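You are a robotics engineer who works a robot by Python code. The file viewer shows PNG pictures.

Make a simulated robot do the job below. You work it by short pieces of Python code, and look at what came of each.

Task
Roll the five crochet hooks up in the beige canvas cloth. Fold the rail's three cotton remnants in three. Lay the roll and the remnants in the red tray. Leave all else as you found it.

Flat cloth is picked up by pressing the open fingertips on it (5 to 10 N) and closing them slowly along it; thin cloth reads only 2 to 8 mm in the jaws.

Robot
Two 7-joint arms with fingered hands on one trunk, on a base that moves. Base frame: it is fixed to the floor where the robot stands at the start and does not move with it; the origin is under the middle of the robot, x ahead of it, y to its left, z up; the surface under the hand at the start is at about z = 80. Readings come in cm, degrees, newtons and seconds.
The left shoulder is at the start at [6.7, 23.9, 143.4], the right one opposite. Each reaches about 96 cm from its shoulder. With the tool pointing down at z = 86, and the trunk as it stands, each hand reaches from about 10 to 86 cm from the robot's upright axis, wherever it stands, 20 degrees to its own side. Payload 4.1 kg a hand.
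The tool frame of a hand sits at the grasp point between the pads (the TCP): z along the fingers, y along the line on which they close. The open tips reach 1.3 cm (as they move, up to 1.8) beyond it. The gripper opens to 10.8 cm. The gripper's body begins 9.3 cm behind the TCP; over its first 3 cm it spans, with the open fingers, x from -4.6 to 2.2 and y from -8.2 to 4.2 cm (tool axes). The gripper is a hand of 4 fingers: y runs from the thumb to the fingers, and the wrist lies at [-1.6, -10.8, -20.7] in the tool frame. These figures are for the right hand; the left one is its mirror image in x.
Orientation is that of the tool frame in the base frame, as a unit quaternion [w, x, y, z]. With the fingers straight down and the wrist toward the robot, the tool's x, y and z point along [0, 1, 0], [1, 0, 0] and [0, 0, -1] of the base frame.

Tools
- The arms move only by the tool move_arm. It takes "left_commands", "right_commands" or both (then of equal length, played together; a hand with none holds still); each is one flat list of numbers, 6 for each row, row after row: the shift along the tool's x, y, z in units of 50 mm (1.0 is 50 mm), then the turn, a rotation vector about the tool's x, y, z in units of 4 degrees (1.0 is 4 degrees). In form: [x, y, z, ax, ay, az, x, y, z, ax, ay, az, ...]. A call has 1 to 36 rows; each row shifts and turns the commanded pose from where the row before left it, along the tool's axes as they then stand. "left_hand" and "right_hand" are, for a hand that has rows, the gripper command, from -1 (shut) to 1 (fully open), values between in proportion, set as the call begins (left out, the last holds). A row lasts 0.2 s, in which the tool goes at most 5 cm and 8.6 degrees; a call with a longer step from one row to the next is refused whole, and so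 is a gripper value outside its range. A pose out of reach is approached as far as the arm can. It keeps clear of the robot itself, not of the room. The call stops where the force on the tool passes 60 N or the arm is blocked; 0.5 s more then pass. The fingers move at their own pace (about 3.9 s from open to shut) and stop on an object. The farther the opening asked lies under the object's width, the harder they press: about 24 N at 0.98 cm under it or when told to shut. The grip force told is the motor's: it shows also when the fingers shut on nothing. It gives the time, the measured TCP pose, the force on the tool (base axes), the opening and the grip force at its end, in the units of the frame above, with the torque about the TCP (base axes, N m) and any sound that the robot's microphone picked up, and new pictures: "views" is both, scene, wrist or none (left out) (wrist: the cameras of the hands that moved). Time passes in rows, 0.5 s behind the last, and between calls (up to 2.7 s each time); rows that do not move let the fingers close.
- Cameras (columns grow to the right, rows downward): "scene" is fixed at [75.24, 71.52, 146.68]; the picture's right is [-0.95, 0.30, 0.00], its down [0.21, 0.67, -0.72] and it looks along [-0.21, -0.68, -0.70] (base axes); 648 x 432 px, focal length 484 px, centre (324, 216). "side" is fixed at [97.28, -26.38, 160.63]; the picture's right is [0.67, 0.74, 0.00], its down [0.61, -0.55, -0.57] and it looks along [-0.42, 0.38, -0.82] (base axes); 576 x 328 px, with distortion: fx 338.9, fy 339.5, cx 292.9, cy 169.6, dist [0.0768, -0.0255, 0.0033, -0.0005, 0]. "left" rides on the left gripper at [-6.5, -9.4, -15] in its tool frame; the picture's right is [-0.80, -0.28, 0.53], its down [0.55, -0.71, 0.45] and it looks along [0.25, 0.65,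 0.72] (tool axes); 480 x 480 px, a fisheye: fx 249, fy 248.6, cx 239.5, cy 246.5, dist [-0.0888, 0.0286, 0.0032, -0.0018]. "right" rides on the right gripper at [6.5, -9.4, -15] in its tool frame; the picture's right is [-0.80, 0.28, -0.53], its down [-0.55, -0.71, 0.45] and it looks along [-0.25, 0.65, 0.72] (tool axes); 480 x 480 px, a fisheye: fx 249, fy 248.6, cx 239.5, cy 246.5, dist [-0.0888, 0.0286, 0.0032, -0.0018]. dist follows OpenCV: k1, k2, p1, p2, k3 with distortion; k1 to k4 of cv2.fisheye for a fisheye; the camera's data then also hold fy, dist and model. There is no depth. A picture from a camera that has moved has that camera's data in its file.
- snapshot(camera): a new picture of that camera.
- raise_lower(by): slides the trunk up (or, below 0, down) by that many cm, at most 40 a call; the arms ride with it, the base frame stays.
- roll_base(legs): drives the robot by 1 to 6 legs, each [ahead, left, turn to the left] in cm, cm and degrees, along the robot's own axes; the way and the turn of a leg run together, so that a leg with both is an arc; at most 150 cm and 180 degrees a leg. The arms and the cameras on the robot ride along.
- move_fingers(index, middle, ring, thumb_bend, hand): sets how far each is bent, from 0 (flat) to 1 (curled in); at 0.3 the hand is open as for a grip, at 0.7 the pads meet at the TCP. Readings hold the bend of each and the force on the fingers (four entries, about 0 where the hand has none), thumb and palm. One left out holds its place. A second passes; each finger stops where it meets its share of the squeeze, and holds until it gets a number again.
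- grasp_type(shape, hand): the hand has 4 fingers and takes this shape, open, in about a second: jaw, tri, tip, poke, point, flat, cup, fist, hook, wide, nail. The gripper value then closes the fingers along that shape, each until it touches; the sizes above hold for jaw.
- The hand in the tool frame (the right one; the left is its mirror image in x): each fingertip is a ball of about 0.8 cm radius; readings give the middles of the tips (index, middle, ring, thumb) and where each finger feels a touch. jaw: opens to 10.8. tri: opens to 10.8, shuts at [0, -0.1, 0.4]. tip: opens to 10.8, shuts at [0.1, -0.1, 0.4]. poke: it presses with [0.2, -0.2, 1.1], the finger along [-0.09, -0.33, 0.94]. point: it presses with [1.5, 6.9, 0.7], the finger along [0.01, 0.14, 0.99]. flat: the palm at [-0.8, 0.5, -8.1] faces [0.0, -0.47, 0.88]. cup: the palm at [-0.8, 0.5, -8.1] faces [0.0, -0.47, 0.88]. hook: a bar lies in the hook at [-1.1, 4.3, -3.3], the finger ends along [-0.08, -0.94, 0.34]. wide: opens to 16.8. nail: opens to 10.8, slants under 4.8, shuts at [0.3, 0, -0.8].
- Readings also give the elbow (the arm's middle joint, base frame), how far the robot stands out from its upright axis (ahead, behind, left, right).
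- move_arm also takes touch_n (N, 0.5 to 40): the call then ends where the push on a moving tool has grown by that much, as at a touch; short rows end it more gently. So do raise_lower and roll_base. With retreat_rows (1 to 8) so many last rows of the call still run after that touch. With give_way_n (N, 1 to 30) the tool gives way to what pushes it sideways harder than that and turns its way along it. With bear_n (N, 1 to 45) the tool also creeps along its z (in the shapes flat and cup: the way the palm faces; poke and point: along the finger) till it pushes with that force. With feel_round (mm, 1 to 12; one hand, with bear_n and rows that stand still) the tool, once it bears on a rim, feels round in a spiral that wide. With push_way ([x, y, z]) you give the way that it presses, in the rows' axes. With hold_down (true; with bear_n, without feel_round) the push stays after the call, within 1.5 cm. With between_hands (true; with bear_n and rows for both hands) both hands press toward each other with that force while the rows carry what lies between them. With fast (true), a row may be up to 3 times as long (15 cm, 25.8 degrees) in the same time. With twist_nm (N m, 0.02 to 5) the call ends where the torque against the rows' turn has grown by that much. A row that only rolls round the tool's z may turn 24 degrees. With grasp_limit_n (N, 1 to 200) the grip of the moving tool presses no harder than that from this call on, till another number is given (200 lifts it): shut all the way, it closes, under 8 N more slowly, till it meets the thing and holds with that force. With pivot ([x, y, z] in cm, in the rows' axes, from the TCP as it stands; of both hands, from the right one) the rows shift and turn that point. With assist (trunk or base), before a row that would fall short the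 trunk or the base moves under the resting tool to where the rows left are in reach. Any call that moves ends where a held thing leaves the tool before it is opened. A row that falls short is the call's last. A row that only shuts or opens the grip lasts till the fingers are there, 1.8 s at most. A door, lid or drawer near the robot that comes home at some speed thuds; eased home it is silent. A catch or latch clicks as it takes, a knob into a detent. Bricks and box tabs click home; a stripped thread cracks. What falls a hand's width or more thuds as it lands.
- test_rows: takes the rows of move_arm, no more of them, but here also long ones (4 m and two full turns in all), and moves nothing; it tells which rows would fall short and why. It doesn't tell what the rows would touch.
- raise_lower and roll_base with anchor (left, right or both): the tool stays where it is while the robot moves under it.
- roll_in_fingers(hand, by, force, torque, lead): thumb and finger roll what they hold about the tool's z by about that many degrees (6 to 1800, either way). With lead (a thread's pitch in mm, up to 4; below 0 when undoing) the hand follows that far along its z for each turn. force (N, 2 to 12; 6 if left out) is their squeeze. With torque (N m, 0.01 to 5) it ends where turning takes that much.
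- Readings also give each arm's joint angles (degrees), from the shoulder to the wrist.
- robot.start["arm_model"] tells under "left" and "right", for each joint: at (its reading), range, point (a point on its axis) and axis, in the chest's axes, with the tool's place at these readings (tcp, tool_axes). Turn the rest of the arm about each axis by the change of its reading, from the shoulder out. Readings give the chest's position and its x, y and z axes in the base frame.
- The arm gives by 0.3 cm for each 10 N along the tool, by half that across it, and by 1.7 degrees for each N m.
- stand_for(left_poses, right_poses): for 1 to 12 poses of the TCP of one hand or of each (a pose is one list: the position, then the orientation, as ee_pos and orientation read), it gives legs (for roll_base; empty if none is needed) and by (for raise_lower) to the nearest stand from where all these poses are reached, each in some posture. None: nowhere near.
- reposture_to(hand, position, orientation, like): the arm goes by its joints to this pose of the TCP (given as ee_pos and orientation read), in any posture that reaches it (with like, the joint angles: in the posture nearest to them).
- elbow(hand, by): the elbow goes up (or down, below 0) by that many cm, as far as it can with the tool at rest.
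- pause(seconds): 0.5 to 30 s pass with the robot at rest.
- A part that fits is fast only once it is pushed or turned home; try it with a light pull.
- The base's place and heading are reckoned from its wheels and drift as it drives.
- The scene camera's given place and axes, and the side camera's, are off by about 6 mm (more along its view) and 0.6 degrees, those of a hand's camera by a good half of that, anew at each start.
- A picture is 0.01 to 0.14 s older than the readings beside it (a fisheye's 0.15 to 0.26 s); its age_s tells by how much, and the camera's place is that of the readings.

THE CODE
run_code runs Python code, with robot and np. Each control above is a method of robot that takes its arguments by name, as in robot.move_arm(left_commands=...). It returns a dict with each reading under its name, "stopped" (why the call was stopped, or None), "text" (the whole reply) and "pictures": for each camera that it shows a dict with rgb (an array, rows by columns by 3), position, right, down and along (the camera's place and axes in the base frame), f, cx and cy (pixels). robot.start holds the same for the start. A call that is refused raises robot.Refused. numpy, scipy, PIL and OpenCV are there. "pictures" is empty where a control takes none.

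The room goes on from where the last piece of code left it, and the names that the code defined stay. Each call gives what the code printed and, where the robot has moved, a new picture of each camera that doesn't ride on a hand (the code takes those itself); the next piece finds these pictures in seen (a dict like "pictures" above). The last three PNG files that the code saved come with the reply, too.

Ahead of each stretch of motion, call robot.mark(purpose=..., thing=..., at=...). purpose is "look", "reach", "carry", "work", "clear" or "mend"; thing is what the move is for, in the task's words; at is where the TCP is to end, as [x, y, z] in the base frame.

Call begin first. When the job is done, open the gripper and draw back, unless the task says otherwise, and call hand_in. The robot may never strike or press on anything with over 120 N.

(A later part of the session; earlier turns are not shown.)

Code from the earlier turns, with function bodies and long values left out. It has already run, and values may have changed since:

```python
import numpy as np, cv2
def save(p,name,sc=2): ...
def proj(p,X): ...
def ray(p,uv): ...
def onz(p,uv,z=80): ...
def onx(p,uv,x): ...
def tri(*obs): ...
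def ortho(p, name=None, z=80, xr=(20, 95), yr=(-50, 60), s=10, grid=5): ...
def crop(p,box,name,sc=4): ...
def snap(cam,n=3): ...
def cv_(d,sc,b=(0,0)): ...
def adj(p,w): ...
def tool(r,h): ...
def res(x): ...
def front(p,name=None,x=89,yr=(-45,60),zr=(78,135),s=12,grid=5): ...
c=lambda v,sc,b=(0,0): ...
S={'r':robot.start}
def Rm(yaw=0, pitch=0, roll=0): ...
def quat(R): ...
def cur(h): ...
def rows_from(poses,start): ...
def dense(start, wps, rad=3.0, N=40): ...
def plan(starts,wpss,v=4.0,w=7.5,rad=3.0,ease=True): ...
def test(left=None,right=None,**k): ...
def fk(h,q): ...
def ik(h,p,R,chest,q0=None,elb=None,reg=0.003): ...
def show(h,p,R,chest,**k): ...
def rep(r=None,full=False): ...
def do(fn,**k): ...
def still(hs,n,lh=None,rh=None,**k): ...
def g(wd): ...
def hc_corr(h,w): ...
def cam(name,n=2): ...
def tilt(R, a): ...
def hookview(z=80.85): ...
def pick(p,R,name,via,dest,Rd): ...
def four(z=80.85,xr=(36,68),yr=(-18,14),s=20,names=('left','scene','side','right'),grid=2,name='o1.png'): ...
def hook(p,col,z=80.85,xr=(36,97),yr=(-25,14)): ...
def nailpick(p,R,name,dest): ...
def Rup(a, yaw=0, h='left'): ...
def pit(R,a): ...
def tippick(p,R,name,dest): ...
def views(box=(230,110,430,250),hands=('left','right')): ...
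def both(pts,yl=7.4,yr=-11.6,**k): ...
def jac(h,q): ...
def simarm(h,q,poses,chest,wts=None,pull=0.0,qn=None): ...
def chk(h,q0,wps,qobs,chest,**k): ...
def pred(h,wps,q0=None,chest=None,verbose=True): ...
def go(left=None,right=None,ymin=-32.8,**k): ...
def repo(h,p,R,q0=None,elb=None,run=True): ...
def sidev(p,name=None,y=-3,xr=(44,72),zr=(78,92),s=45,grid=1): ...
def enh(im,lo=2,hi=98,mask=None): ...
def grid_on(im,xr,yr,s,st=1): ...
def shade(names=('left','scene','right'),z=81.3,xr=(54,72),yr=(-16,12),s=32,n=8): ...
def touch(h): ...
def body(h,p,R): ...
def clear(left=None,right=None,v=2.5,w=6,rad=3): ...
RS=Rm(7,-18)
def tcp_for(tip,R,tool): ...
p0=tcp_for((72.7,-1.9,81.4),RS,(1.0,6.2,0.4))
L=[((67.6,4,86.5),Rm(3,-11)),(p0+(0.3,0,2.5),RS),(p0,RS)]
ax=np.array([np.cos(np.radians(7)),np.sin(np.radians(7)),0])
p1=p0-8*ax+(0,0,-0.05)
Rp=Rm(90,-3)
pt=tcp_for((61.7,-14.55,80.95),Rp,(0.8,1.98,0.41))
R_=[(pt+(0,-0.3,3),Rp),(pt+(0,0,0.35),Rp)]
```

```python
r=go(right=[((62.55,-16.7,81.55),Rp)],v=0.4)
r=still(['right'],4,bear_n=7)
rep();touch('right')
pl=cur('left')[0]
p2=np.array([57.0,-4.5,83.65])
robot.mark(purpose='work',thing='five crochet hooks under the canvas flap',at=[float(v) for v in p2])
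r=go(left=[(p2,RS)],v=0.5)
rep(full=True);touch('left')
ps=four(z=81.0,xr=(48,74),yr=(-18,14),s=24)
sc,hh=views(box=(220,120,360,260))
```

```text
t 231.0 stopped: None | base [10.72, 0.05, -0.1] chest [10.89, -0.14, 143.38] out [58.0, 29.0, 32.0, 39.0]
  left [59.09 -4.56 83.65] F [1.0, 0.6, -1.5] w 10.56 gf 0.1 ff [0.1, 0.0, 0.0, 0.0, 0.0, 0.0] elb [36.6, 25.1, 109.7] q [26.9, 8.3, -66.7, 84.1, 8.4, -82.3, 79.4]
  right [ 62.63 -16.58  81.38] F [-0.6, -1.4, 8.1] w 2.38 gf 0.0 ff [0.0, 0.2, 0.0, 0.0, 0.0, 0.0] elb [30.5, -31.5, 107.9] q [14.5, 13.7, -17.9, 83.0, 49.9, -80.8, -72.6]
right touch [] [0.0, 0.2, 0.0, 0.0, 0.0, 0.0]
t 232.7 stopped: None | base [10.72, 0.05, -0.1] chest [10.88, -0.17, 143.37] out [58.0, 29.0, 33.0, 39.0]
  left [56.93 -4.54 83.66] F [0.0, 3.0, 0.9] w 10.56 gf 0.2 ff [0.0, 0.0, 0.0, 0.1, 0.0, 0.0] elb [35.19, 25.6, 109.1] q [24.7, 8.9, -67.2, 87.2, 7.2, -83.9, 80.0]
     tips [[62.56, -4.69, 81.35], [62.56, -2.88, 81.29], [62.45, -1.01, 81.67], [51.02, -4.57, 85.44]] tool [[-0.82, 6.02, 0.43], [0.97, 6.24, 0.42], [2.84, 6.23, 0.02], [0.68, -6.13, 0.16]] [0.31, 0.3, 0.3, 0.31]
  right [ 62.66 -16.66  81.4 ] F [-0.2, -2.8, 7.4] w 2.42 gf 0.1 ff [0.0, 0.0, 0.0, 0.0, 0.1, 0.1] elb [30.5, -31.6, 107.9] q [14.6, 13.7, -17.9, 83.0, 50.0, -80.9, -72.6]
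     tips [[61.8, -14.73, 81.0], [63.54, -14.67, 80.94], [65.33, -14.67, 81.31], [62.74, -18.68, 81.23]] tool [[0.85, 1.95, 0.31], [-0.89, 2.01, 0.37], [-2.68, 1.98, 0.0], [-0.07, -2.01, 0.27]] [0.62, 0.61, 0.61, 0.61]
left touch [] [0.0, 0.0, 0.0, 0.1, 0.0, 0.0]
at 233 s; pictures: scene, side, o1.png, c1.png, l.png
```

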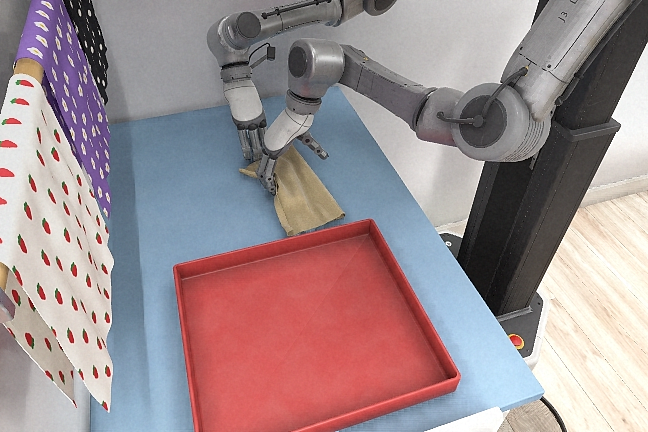

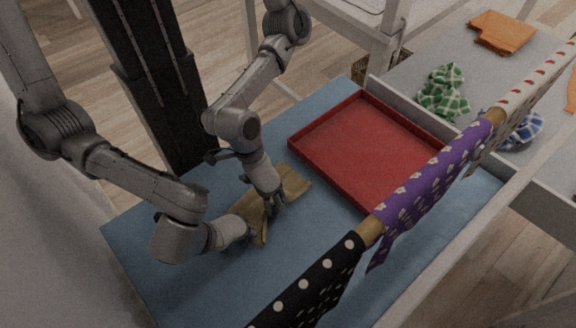

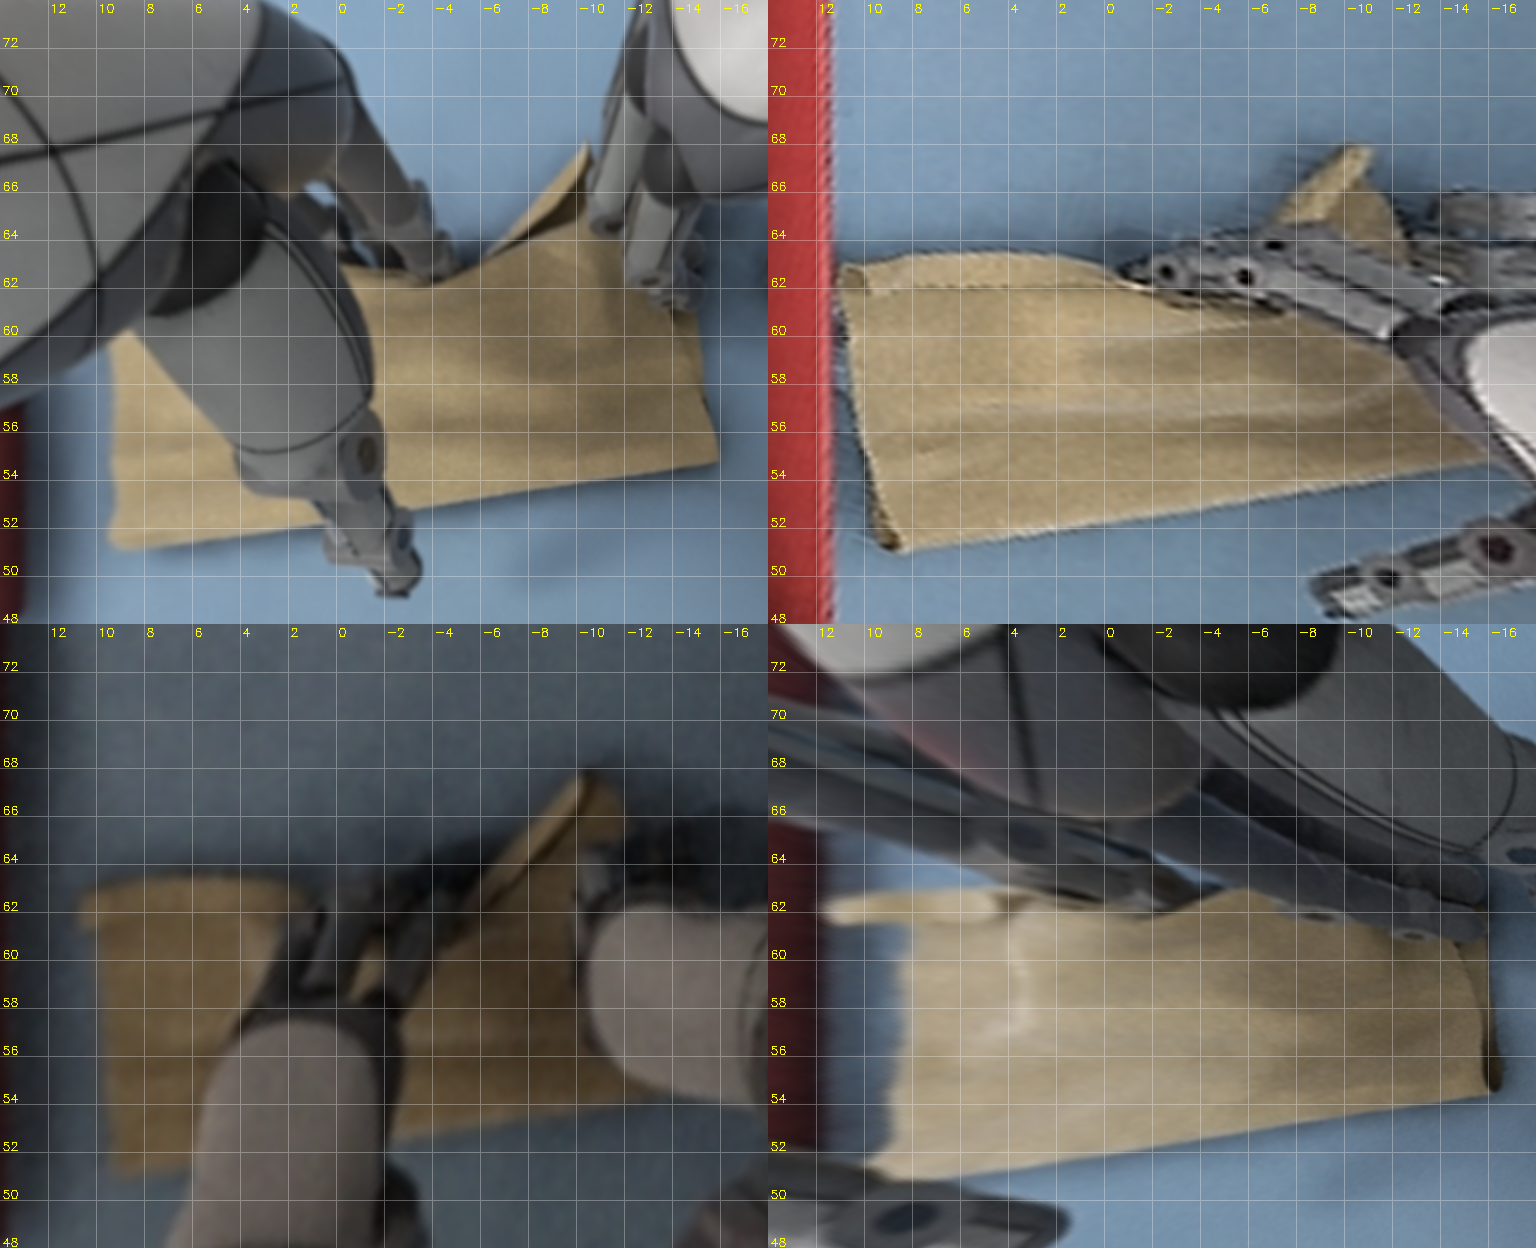

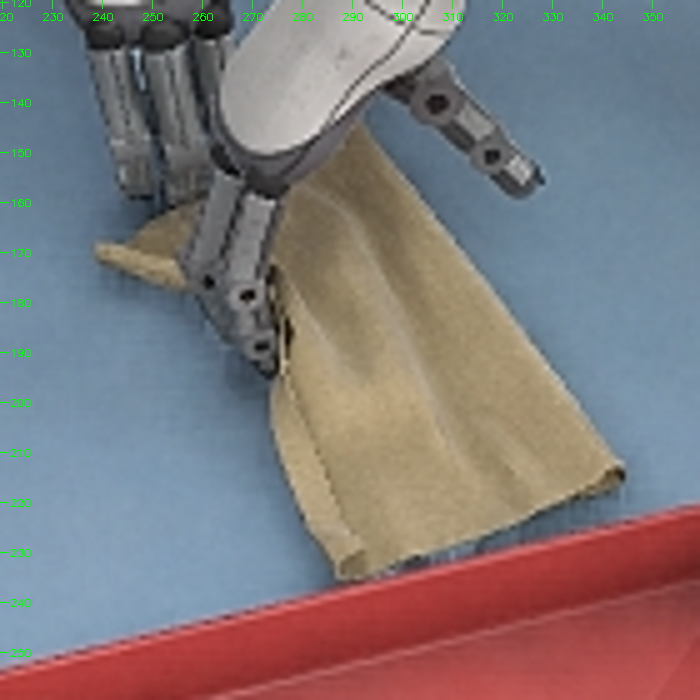

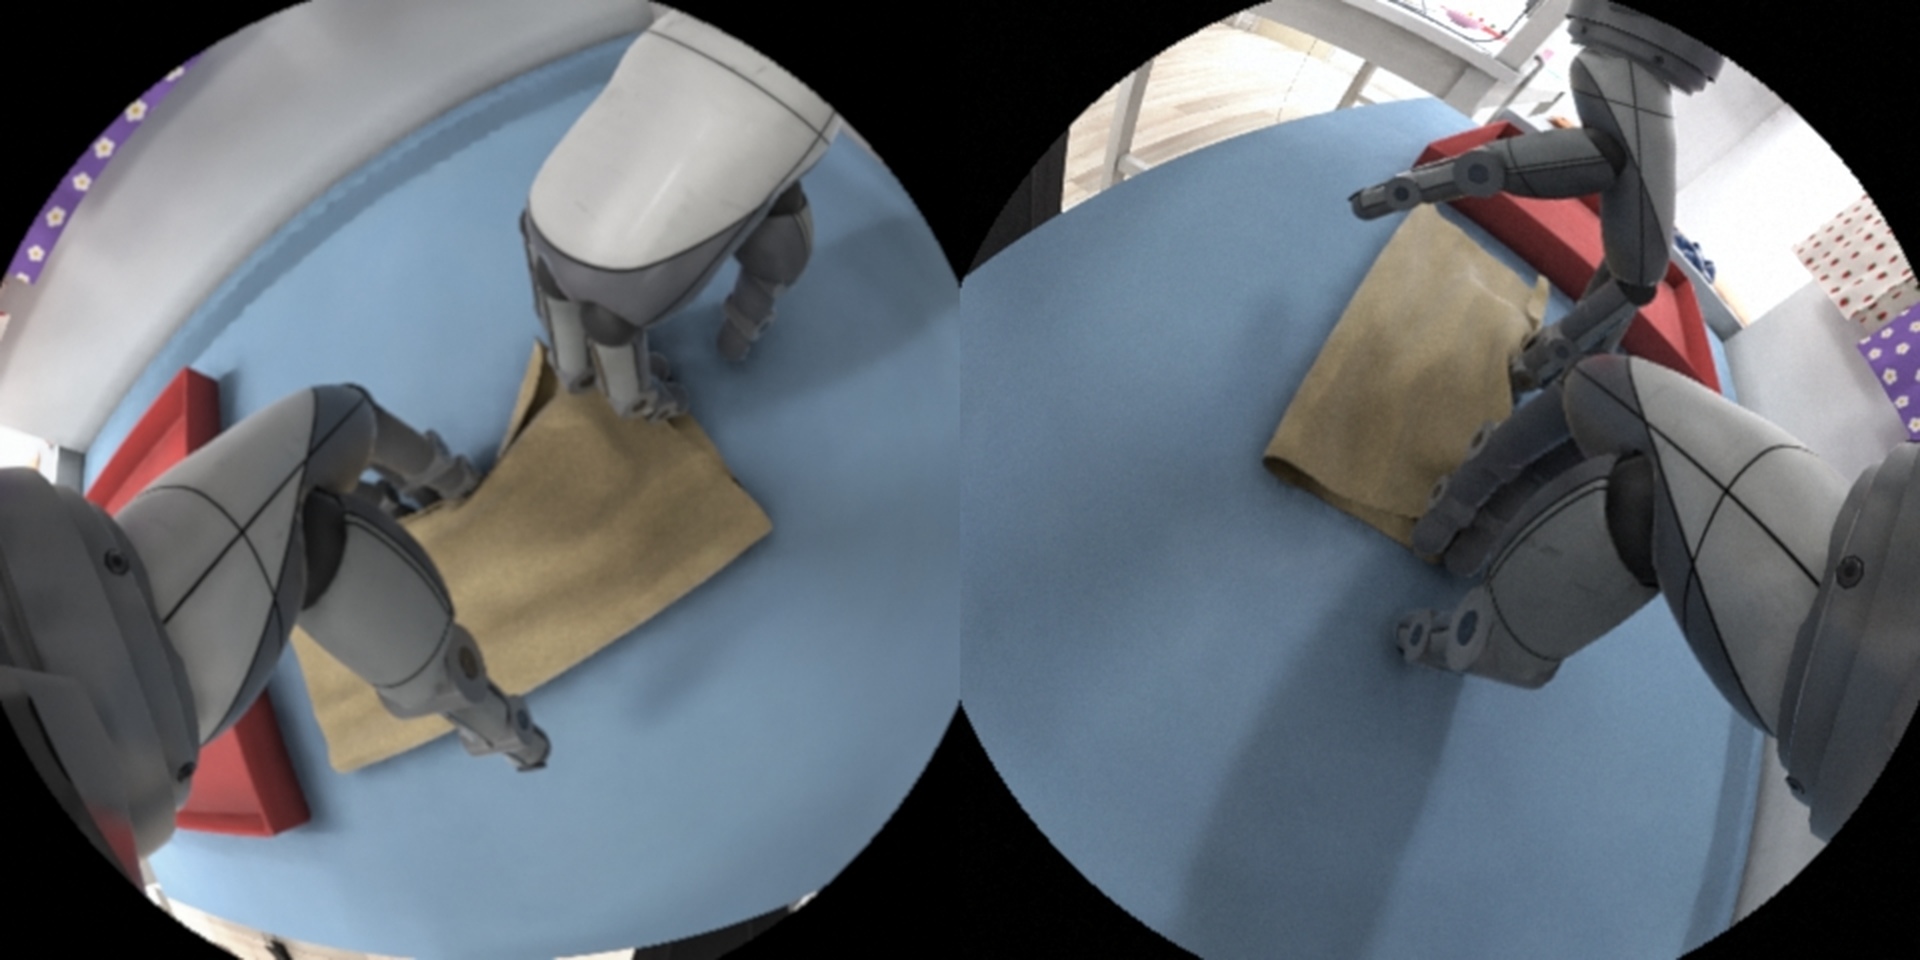

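```python
import types
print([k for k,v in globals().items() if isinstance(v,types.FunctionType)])
ch=np.array(S['r']['chest position'],float)
for x in (42,46,50,56,66):
    for h,y,R,q0,e in (('right',-12.5,Rm(90),[14.6,13.7,-17.9,83,50,-81,-72.6],-29),('left',8.5,Rm(-90),[14.6,13.7,-17.9,83,50,-81,-72.6],None)):
        q,er,pts=ik(h,np.array([x,y,81.5]),R,ch,q0=np.array(q0,float),elb=e)
        print(x,h,q.round(0),'err %.2f'%er,'elbow',(pts[3]+ch).round(0),'wrist',(pts[5]+ch).round(0))
print(robot.start['arm_model']['right'] if len(str(robot.start['arm_model']['right']))<1500 else str(robot.start['arm_model']['right'])[:1500])
```

```text
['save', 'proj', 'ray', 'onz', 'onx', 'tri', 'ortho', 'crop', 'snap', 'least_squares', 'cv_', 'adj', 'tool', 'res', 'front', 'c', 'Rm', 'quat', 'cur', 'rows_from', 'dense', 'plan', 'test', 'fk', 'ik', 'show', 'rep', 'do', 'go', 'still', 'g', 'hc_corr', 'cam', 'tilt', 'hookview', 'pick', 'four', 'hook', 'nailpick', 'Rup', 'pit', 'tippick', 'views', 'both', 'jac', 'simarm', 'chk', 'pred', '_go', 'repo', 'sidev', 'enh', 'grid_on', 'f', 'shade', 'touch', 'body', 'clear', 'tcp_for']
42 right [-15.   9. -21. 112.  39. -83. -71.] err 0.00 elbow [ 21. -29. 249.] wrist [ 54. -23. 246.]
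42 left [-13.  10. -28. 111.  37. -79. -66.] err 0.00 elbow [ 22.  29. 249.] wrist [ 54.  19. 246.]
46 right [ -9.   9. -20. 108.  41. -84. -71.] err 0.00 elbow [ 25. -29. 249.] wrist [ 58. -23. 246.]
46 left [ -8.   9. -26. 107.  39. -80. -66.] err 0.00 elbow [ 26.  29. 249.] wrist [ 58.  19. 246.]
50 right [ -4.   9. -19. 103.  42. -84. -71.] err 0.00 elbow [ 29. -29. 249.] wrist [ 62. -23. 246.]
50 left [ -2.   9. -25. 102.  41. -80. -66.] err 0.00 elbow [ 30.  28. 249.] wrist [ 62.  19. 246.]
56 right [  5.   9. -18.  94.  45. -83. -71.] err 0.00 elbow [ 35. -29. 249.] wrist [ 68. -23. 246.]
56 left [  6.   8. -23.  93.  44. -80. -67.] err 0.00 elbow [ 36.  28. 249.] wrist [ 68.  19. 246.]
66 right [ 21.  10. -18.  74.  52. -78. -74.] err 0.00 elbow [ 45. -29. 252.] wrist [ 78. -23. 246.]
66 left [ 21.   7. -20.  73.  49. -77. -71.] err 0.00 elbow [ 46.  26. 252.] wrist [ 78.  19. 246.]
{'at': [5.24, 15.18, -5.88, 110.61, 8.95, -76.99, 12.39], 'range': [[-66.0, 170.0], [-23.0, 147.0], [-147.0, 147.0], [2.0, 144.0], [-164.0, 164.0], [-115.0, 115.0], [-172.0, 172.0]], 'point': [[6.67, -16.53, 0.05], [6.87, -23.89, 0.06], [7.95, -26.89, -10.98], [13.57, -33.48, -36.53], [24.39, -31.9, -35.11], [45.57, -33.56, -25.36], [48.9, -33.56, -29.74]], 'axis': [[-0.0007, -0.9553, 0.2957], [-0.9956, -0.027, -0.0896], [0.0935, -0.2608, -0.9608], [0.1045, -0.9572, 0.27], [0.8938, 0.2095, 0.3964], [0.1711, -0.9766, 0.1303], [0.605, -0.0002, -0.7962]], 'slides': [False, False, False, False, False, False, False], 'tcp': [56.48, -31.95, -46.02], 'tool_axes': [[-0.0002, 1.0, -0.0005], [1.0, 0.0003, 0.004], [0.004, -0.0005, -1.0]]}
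at 233 s; pictures: none, as the robot has not moved
```

```python
ps=four(z=80.8,xr=(48,72),yr=(-18,14),s=26)
```

```text
at 233 s; pictures: o1.png
```

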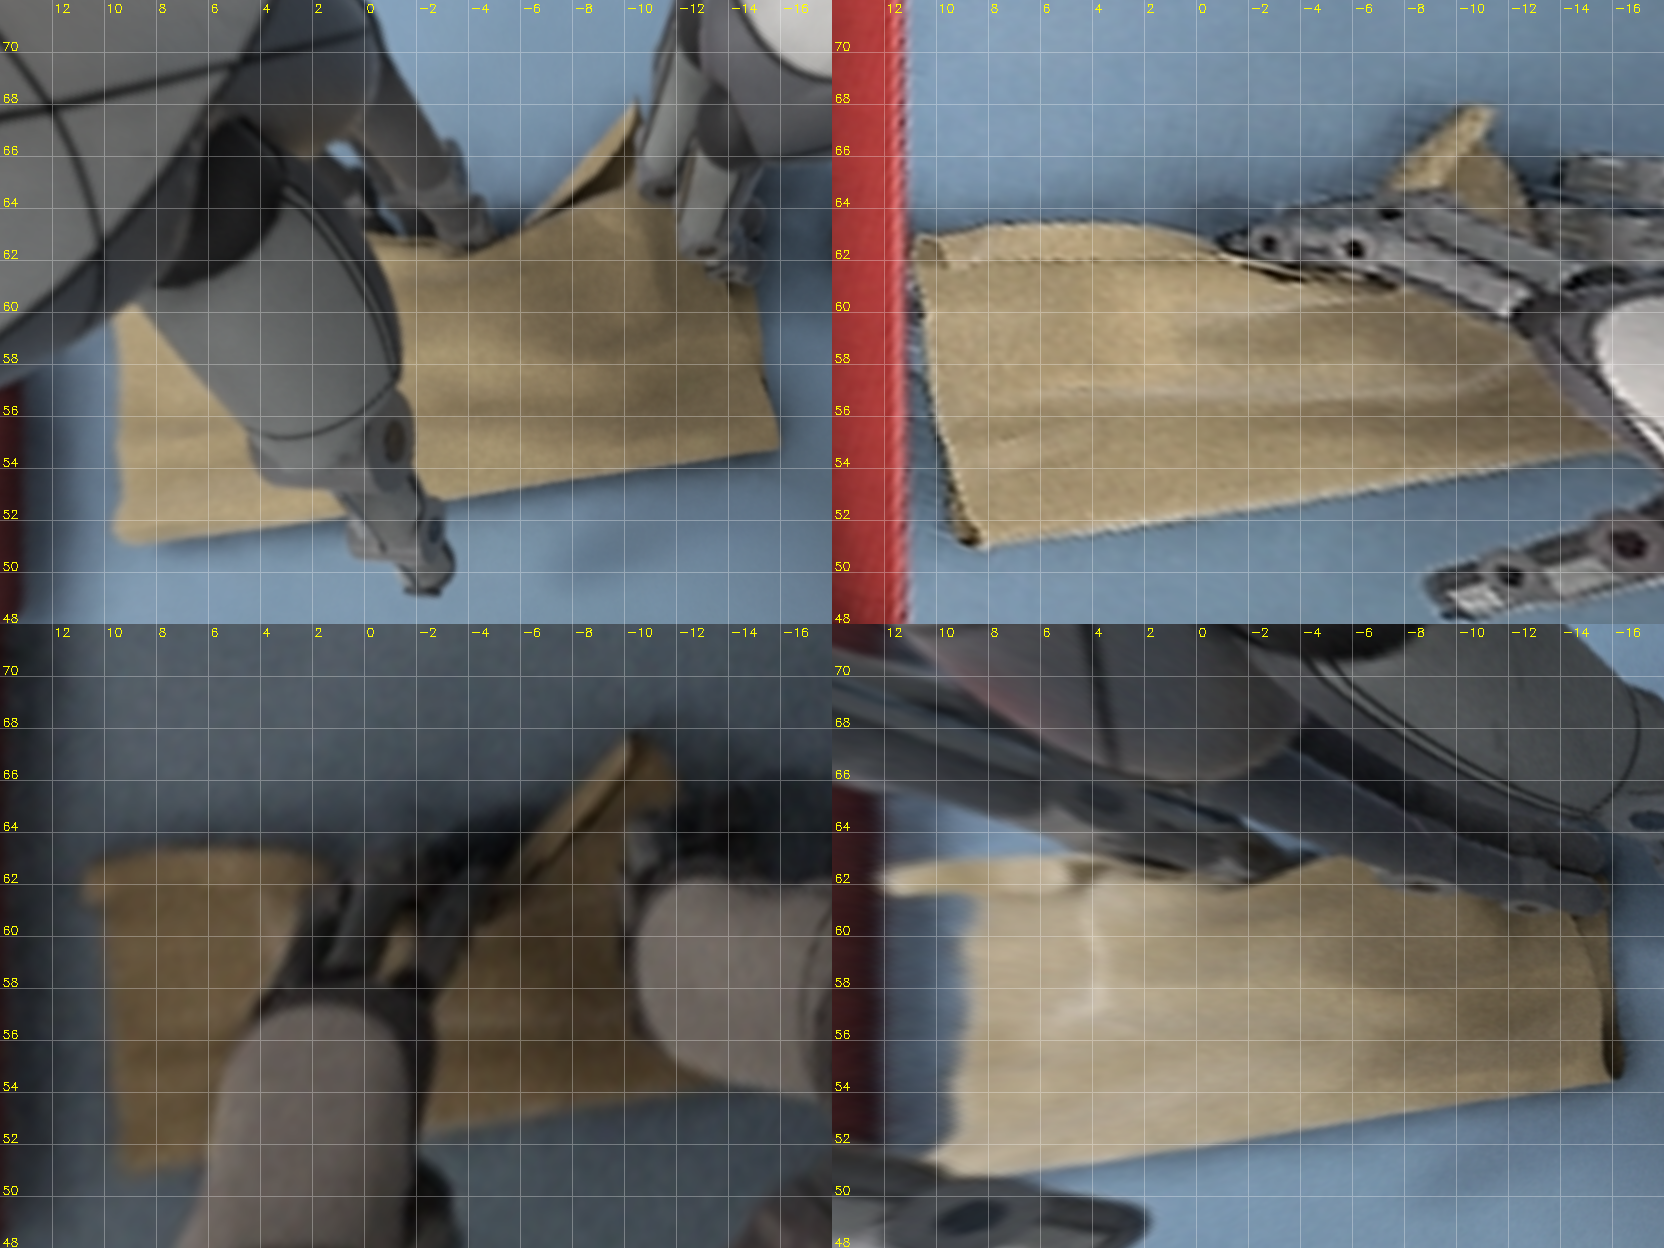

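```python
RL=Rm(3);RR=Rm(45)
L=[((58.2,-4.3,86.5),Rm(6,-15)),((61.5,7,87),Rm(4,-3)),((62.55,8.7,86),RL),((62.55,8.7,84),RL)]
R_=[((62.7,-16.7,84),Rm(88,-2)),((64.3,-14.5,86),Rm(70)),((66.1,-9.6,85.5),Rm(47)),((66.1,-9.35,84),RR)]
clear(L,R_,v=2);pred('right',R_)
robot.mark(purpose='mend',thing='curled edge of the beige canvas cloth',at=[62.55,8.7,84])
r=go(left=L,right=R_,lh=g(2.4),v=2,w=5,rad=2)
rep(full=True)
ps=four(z=80.8,xr=(48,72),yr=(-18,14),s=26)
```

```text
clear [ 4.9  5.4  6.7  8.2  9.9 11.5 12.9 13.5 13.5 11.9 10.   8.3  8. ]
right q [  8.  -3. -13.  89.  18. -65. -33.] elbow [ 25.7 -21.  106. ] elbow y range -31.8 -21.0 zmin 106.0 wrist y -26.6 -18.1 zmin 104.0
t 237.5 stopped: None | base [10.72, 0.05, -0.1] chest [10.95, -0.05, 143.31] out [62.0, 29.0, 45.0, 38.0]
  left [62.62  8.68 84.03] F [0.5, 0.5, 0.3] w 2.42 gf 0.1 ff [0.0, 0.1, 0.1, 0.0, 0.1, 0.1] elb [32.7, 37.2, 110.4] q [20.2, 26.1, -67.5, 94.6, -8.9, -68.6, 81.2]
     tips [[64.68, 7.86, 83.48], [64.54, 9.71, 83.68], [64.62, 11.59, 84.05], [60.51, 8.63, 83.81]] tool [[-0.92, 2.02, 0.55], [0.94, 1.97, 0.35], [2.81, 2.14, -0.02], [0.05, -2.11, 0.22]] [0.61, 0.61, 0.61, 0.61]
  right [66.06 -9.37 83.67] F [1.1, 0.4, -0.4] w 2.4 gf 0.0 ff [0.1, 0.0, 0.0, 0.0, 0.0, 0.0] elb [27.3, -30.0, 106.6] q [10.3, 11.9, -30.4, 90.9, 23.8, -56.8, -14.5]
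     tips [[66.78, -7.41, 83.18], [68.11, -8.58, 83.31], [69.35, -9.87, 83.69], [64.69, -10.84, 83.4]] tool [[0.88, 1.9, 0.49], [-0.89, 2.01, 0.37], [-2.68, 1.98, 0.0], [-0.07, -2.01, 0.27]] [0.61, 0.61, 0.61, 0.61]
at 238 s; pictures: scene, side, o1.png
```

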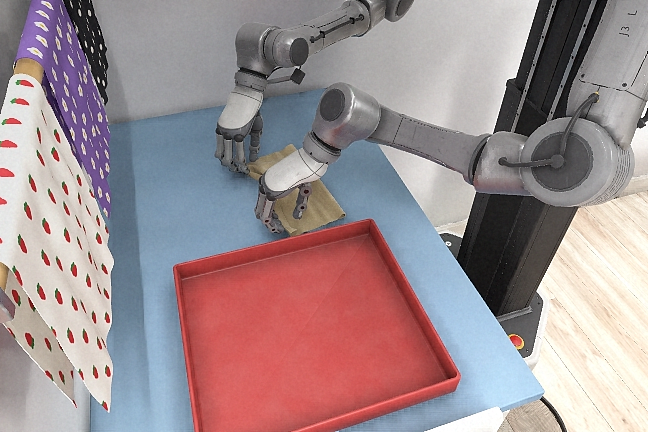

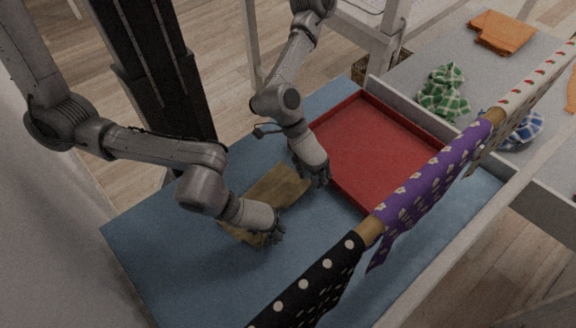

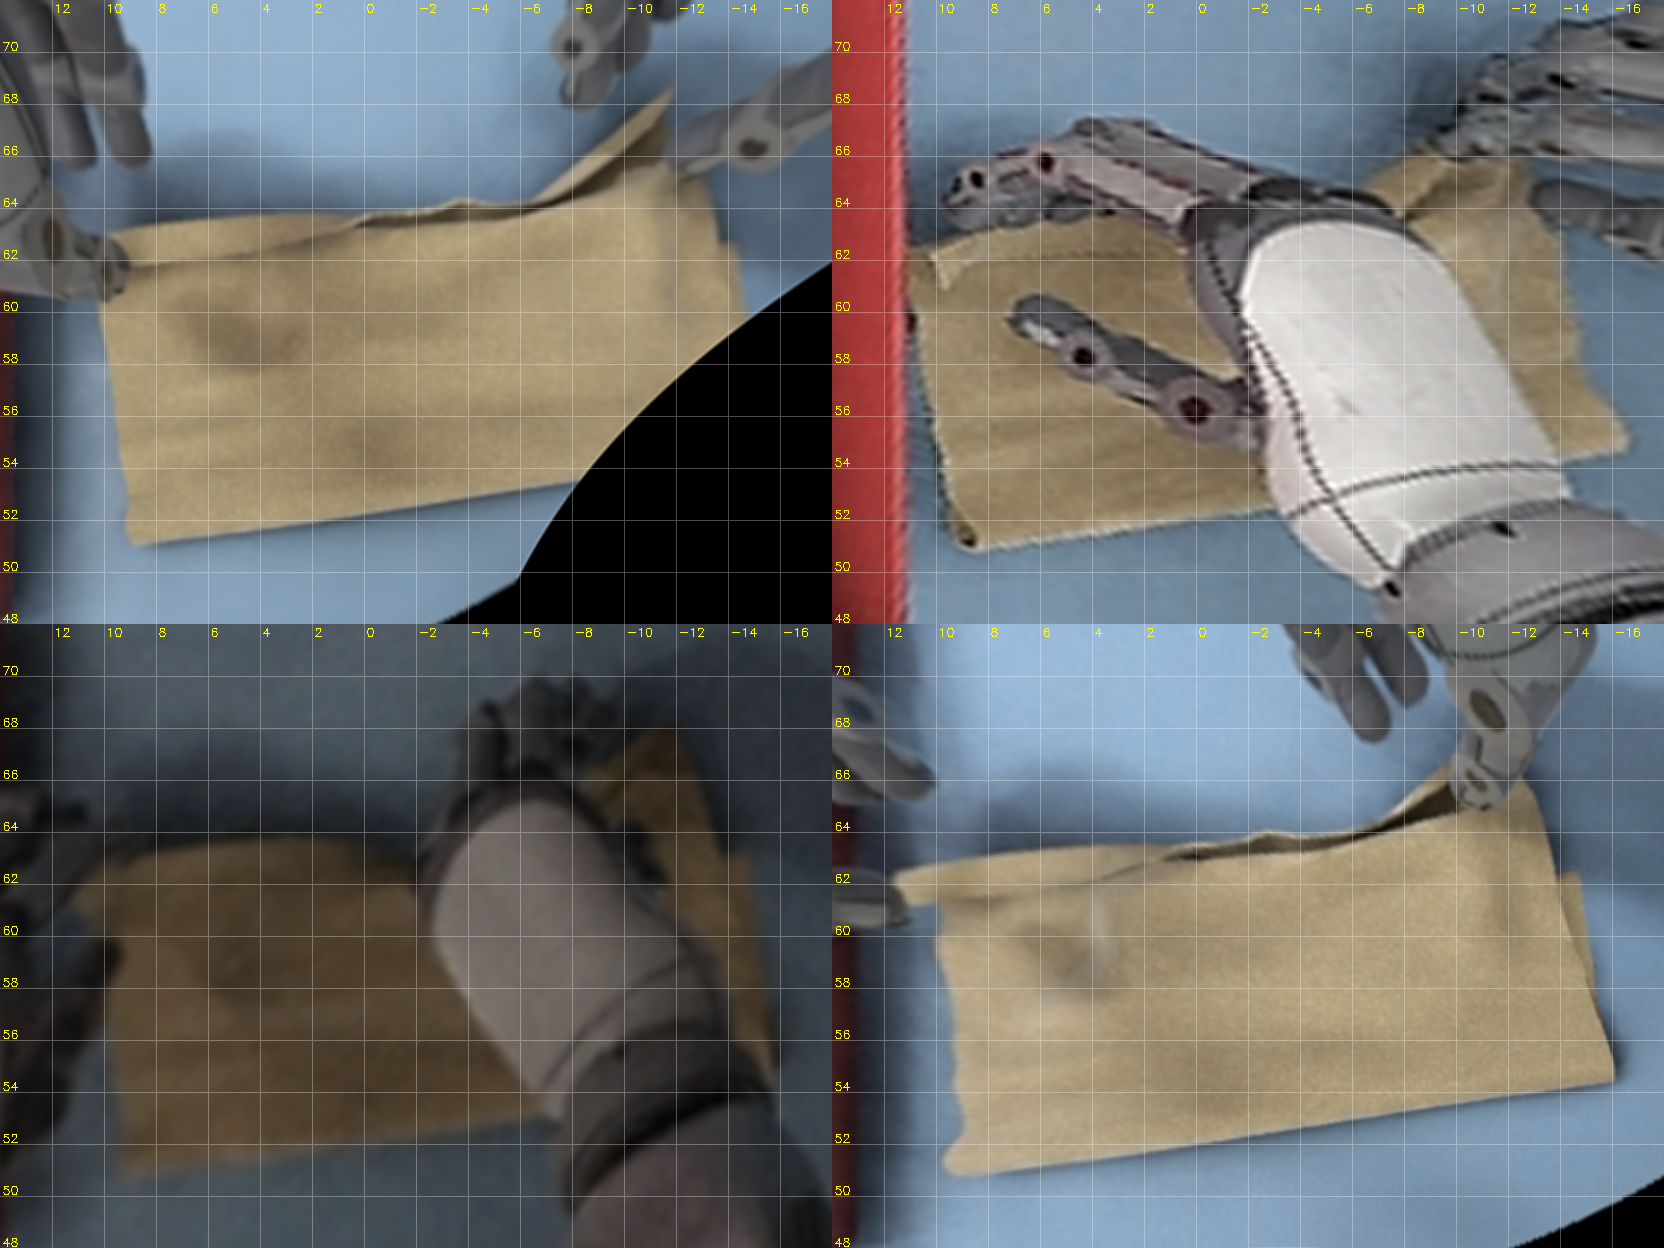

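```python
r=go(left=[((62.35,8.7,81.6),RL)],right=[((66.1,-10.0,81.6),RR)],v=1.0)
r=still(['left','right'],3,bear_n=5)
r=still(['left','right'],1,lh=-1,rh=-1,bear_n=5,grasp_limit_n=15)
rep(full=True)
robot.mark(purpose='mend',thing='beige canvas cloth',at=[66.5,8.7,85])
r=go(left=[((63.5,8.8,84),Rm(2)),((66.5,8.6,85),Rm(0))],right=[((66.6,-10.3,84),Rm(35)),((68,-11.3,85),Rm(15))],v=1.2,w=5)
rep(full=True)
sc,hh=views(box=(200,110,370,260))
```

```text
> right_touch: [-, [-1.38, 0.13, 1.49], -, -]
t 242.0 stopped: None | base [10.72, 0.05, -0.1] chest [10.83, -0.06, 143.33] out [62.0, 29.0, 44.0, 38.0]
  left [62.37  8.67 81.48] F [-0.2, 1.2, 4.4] w 0.0 gf 14.8 ff [0.0, 0.2, 0.0, 0.0, 0.0, 0.0] elb [32.3, 36.5, 110.0] q [19.7, 24.9, -68.4, 89.7, -10.4, -65.1, 83.4]
     tips [[62.75, 7.68, 81.0], [62.51, 9.62, 80.94], [62.32, 11.52, 81.31], [61.58, 8.45, 81.07]] tool [[-1.01, 0.32, 0.48], [0.94, 0.2, 0.54], [2.85, 0.12, 0.16], [-0.17, -0.8, 0.41]] [0.7, 0.71, 0.71, 0.7]
  right [ 66.14 -10.    81.39] F [3.4, 0.4, 3.3] w 0.0 gf 14.7 ff [0.0, 1.8, 0.1, 0.1, 0.0, 0.1] elb [27.6, -30.0, 106.7] q [10.6, 12.0, -30.6, 86.6, 25.1, -53.3, -16.3]
     tips [[65.93, -9.1, 80.9], [67.05, -10.54, 80.85], [68.03, -11.85, 81.44], [65.45, -10.45, 81.06]] tool [[0.79, 0.49, 0.49], [-1.02, 0.26, 0.54], [-2.65, 0.03, -0.04], [0.17, -0.81, 0.33]] [0.7, 0.71, 0.72, 0.7]
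t 244.3 stopped: None | base [10.72, 0.05, -0.1] chest [10.99, -0.06, 143.32] out [62.0, 29.0, 45.0, 38.0]
  left [66.53  8.59 84.74] F [1.2, -2.1, -0.2] w 0.0 gf 14.7 ff [0.0, 0.0, 0.0, 0.1, 0.0, 0.0] elb [35.7, 36.9, 111.8] q [24.8, 26.3, -67.2, 91.1, -3.9, -64.9, 78.0]
     tips [[66.85, 7.58, 84.26], [66.73, 9.53, 84.2], [66.66, 11.44, 84.58], [65.73, 8.42, 84.33]] tool [[-1.01, 0.32, 0.48], [0.94, 0.2, 0.54], [2.85, 0.12, 0.16], [-0.17, -0.8, 0.41]] [0.69, 0.71, 0.71, 0.7]
  right [ 68.   -11.26  84.82] F [0.9, 2.5, -2.0] w 0.0 gf 14.7 ff [0.0, 0.1, 0.0, 0.0, 0.0, 0.0] elb [27.3, -30.3, 106.7] q [10.4, 12.6, -35.9, 89.9, 0.1, -56.8, 27.8]
     tips [[68.16, -10.22, 84.37], [68.51, -12.18, 84.28], [68.71, -13.81, 84.85], [67.33, -11.4, 84.42]] tool [[0.96, 0.42, 0.45], [-1.02, 0.26, 0.54], [-2.65, 0.03, -0.04], [0.04, -0.68, 0.4]] [0.7, 0.71, 0.72, 0.7]
at 245 s; pictures: scene, side, c1.png, l.png
```

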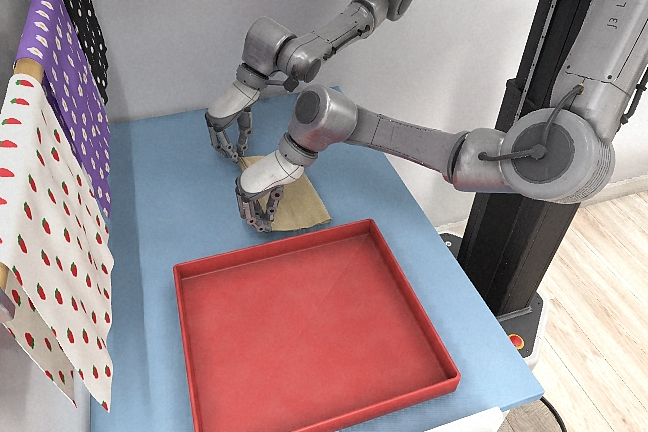

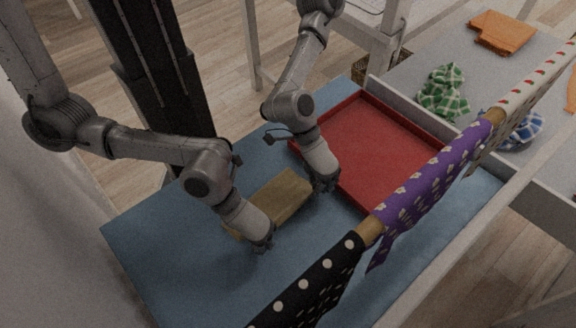

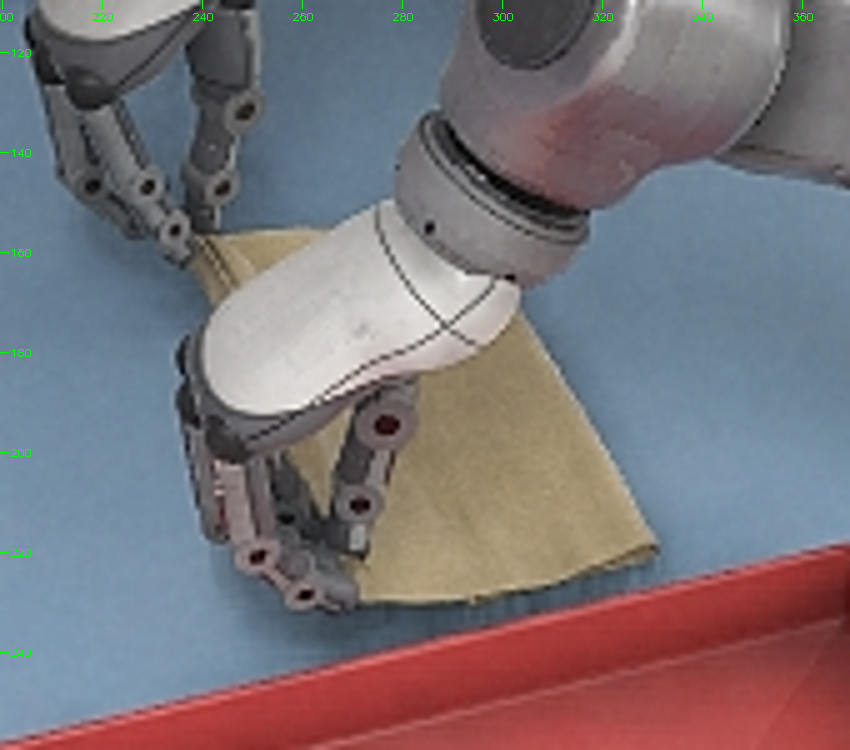

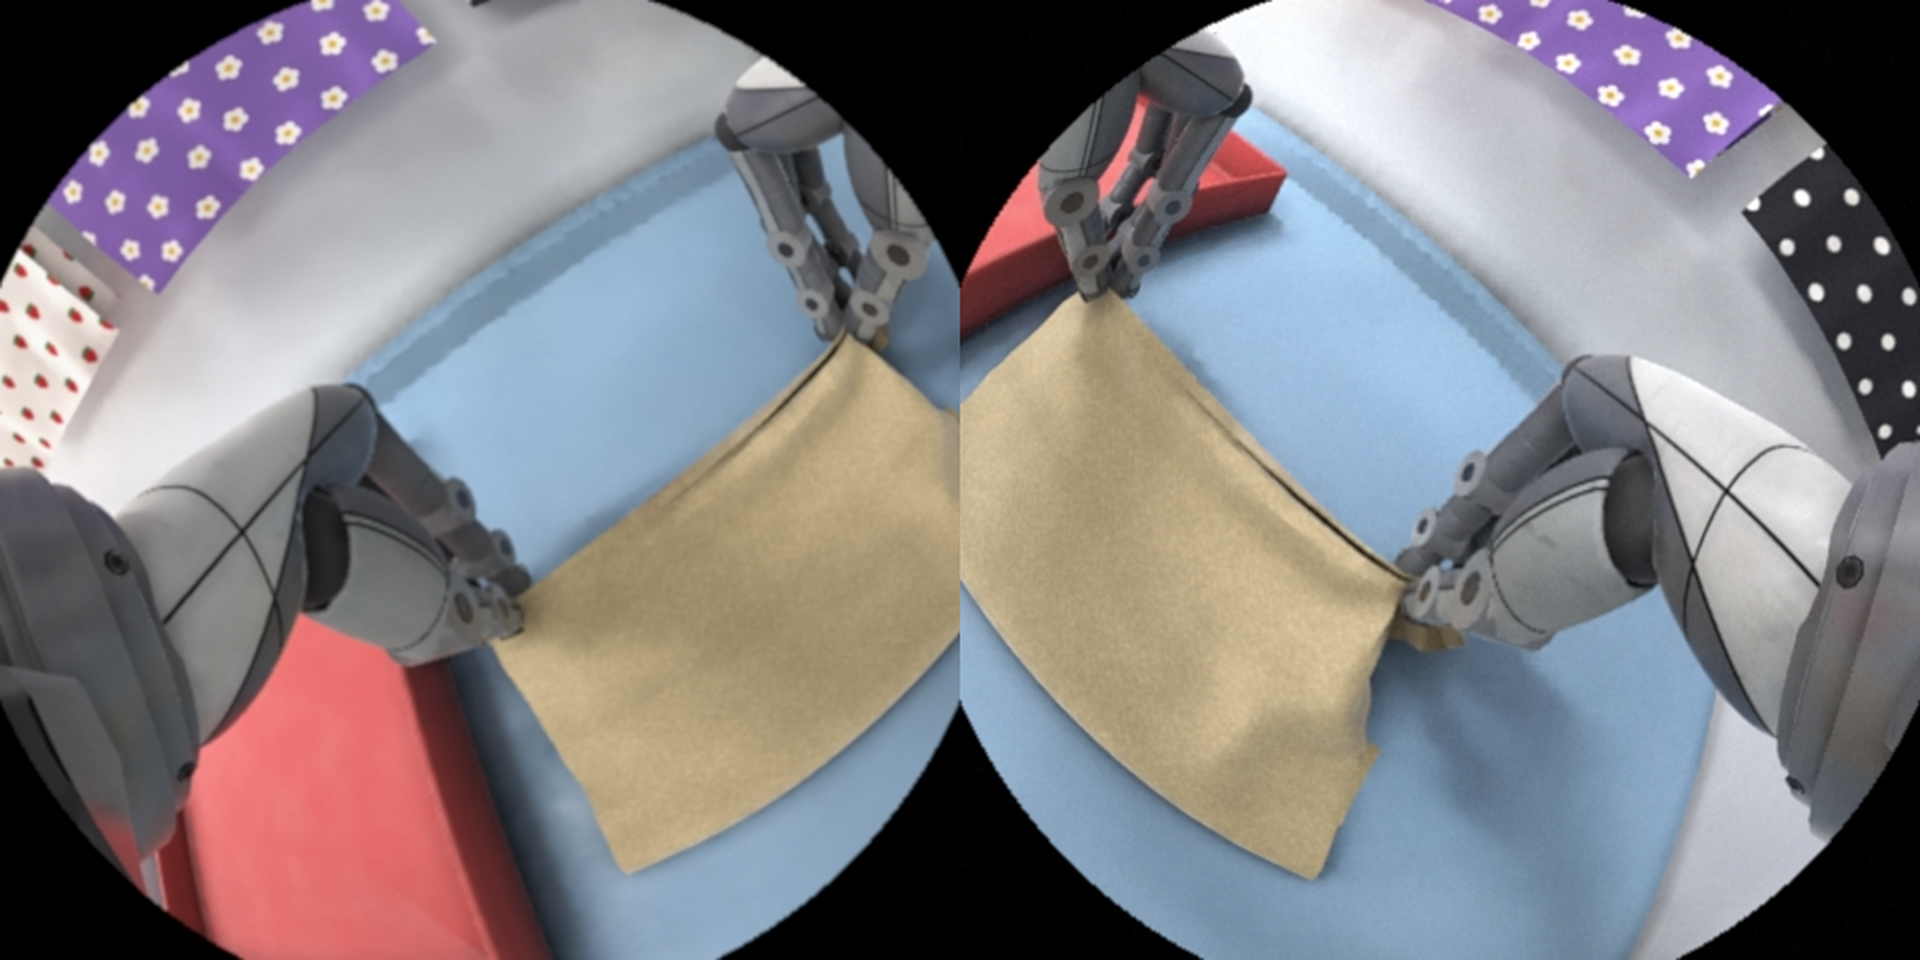

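```python
L=[((69,8.3,90),Rm(0,5)),((69.5,8.3,96),Rm(0,10))];R_=[((69.3,-11.5,90),Rm(5,5)),((69.5,-11.5,96),Rm(0,10))]
clear(L,R_);pred('right',R_+[((69.5,-11.5,107),Rm(0,15)),((46,-11.5,106),Rm(0,15)),((44,-11.5,103),Rm(0,15)),((66,-11.5,82),Rm(0,0))])
robot.mark(purpose='mend',thing='beige canvas cloth',at=[69.5,8.3,96])
r=go(left=L,right=R_,v=1.0,w=4)
rep()
sc=cam('scene',4);crop(sc,(170,90,340,260),'c1.png',6)
sd=cam('side',6);crop(sd,(210,140,350,280),'c2.png',7)
```

```text
clear [4.  3.3 2.6 2.2 1.8 1.6]
right q [  7.   8. -36.  85. -15. -57.  45.] elbow [ 25.  -27.6 105.8] elbow y range -30.2 -26.6 zmin 105.1 wrist y -15.3 -13.1 zmin 102.7
t 248.4 stopped: None | base [10.72, 0.05, -0.1] chest [11.0, -0.04, 143.29] out [63.0, 29.0, 46.0, 37.0]
  left [69.38  8.34 96.01] F [0.9, 0.9, 0.6] w 0.0 gf 14.2 ff [0.0, 0.0, 0.0, 0.1, 0.0, 0.0] elb [37.3, 38.6, 113.5] q [27.4, 29.4, -64.2, 104.6, -9.2, -74.6, 77.2]
  right [ 69.52 -11.53  95.95] F [-1.4, 0.1, -1.0] w 0.0 gf 15.2 ff [0.0, 0.0, 0.1, 0.0, 0.1, 0.0] elb [27.2, -30.3, 106.6] q [10.4, 12.7, -37.2, 103.7, -15.7, -68.8, 45.2]
at 250 s; pictures: scene, side, c1.png, c2.png
```

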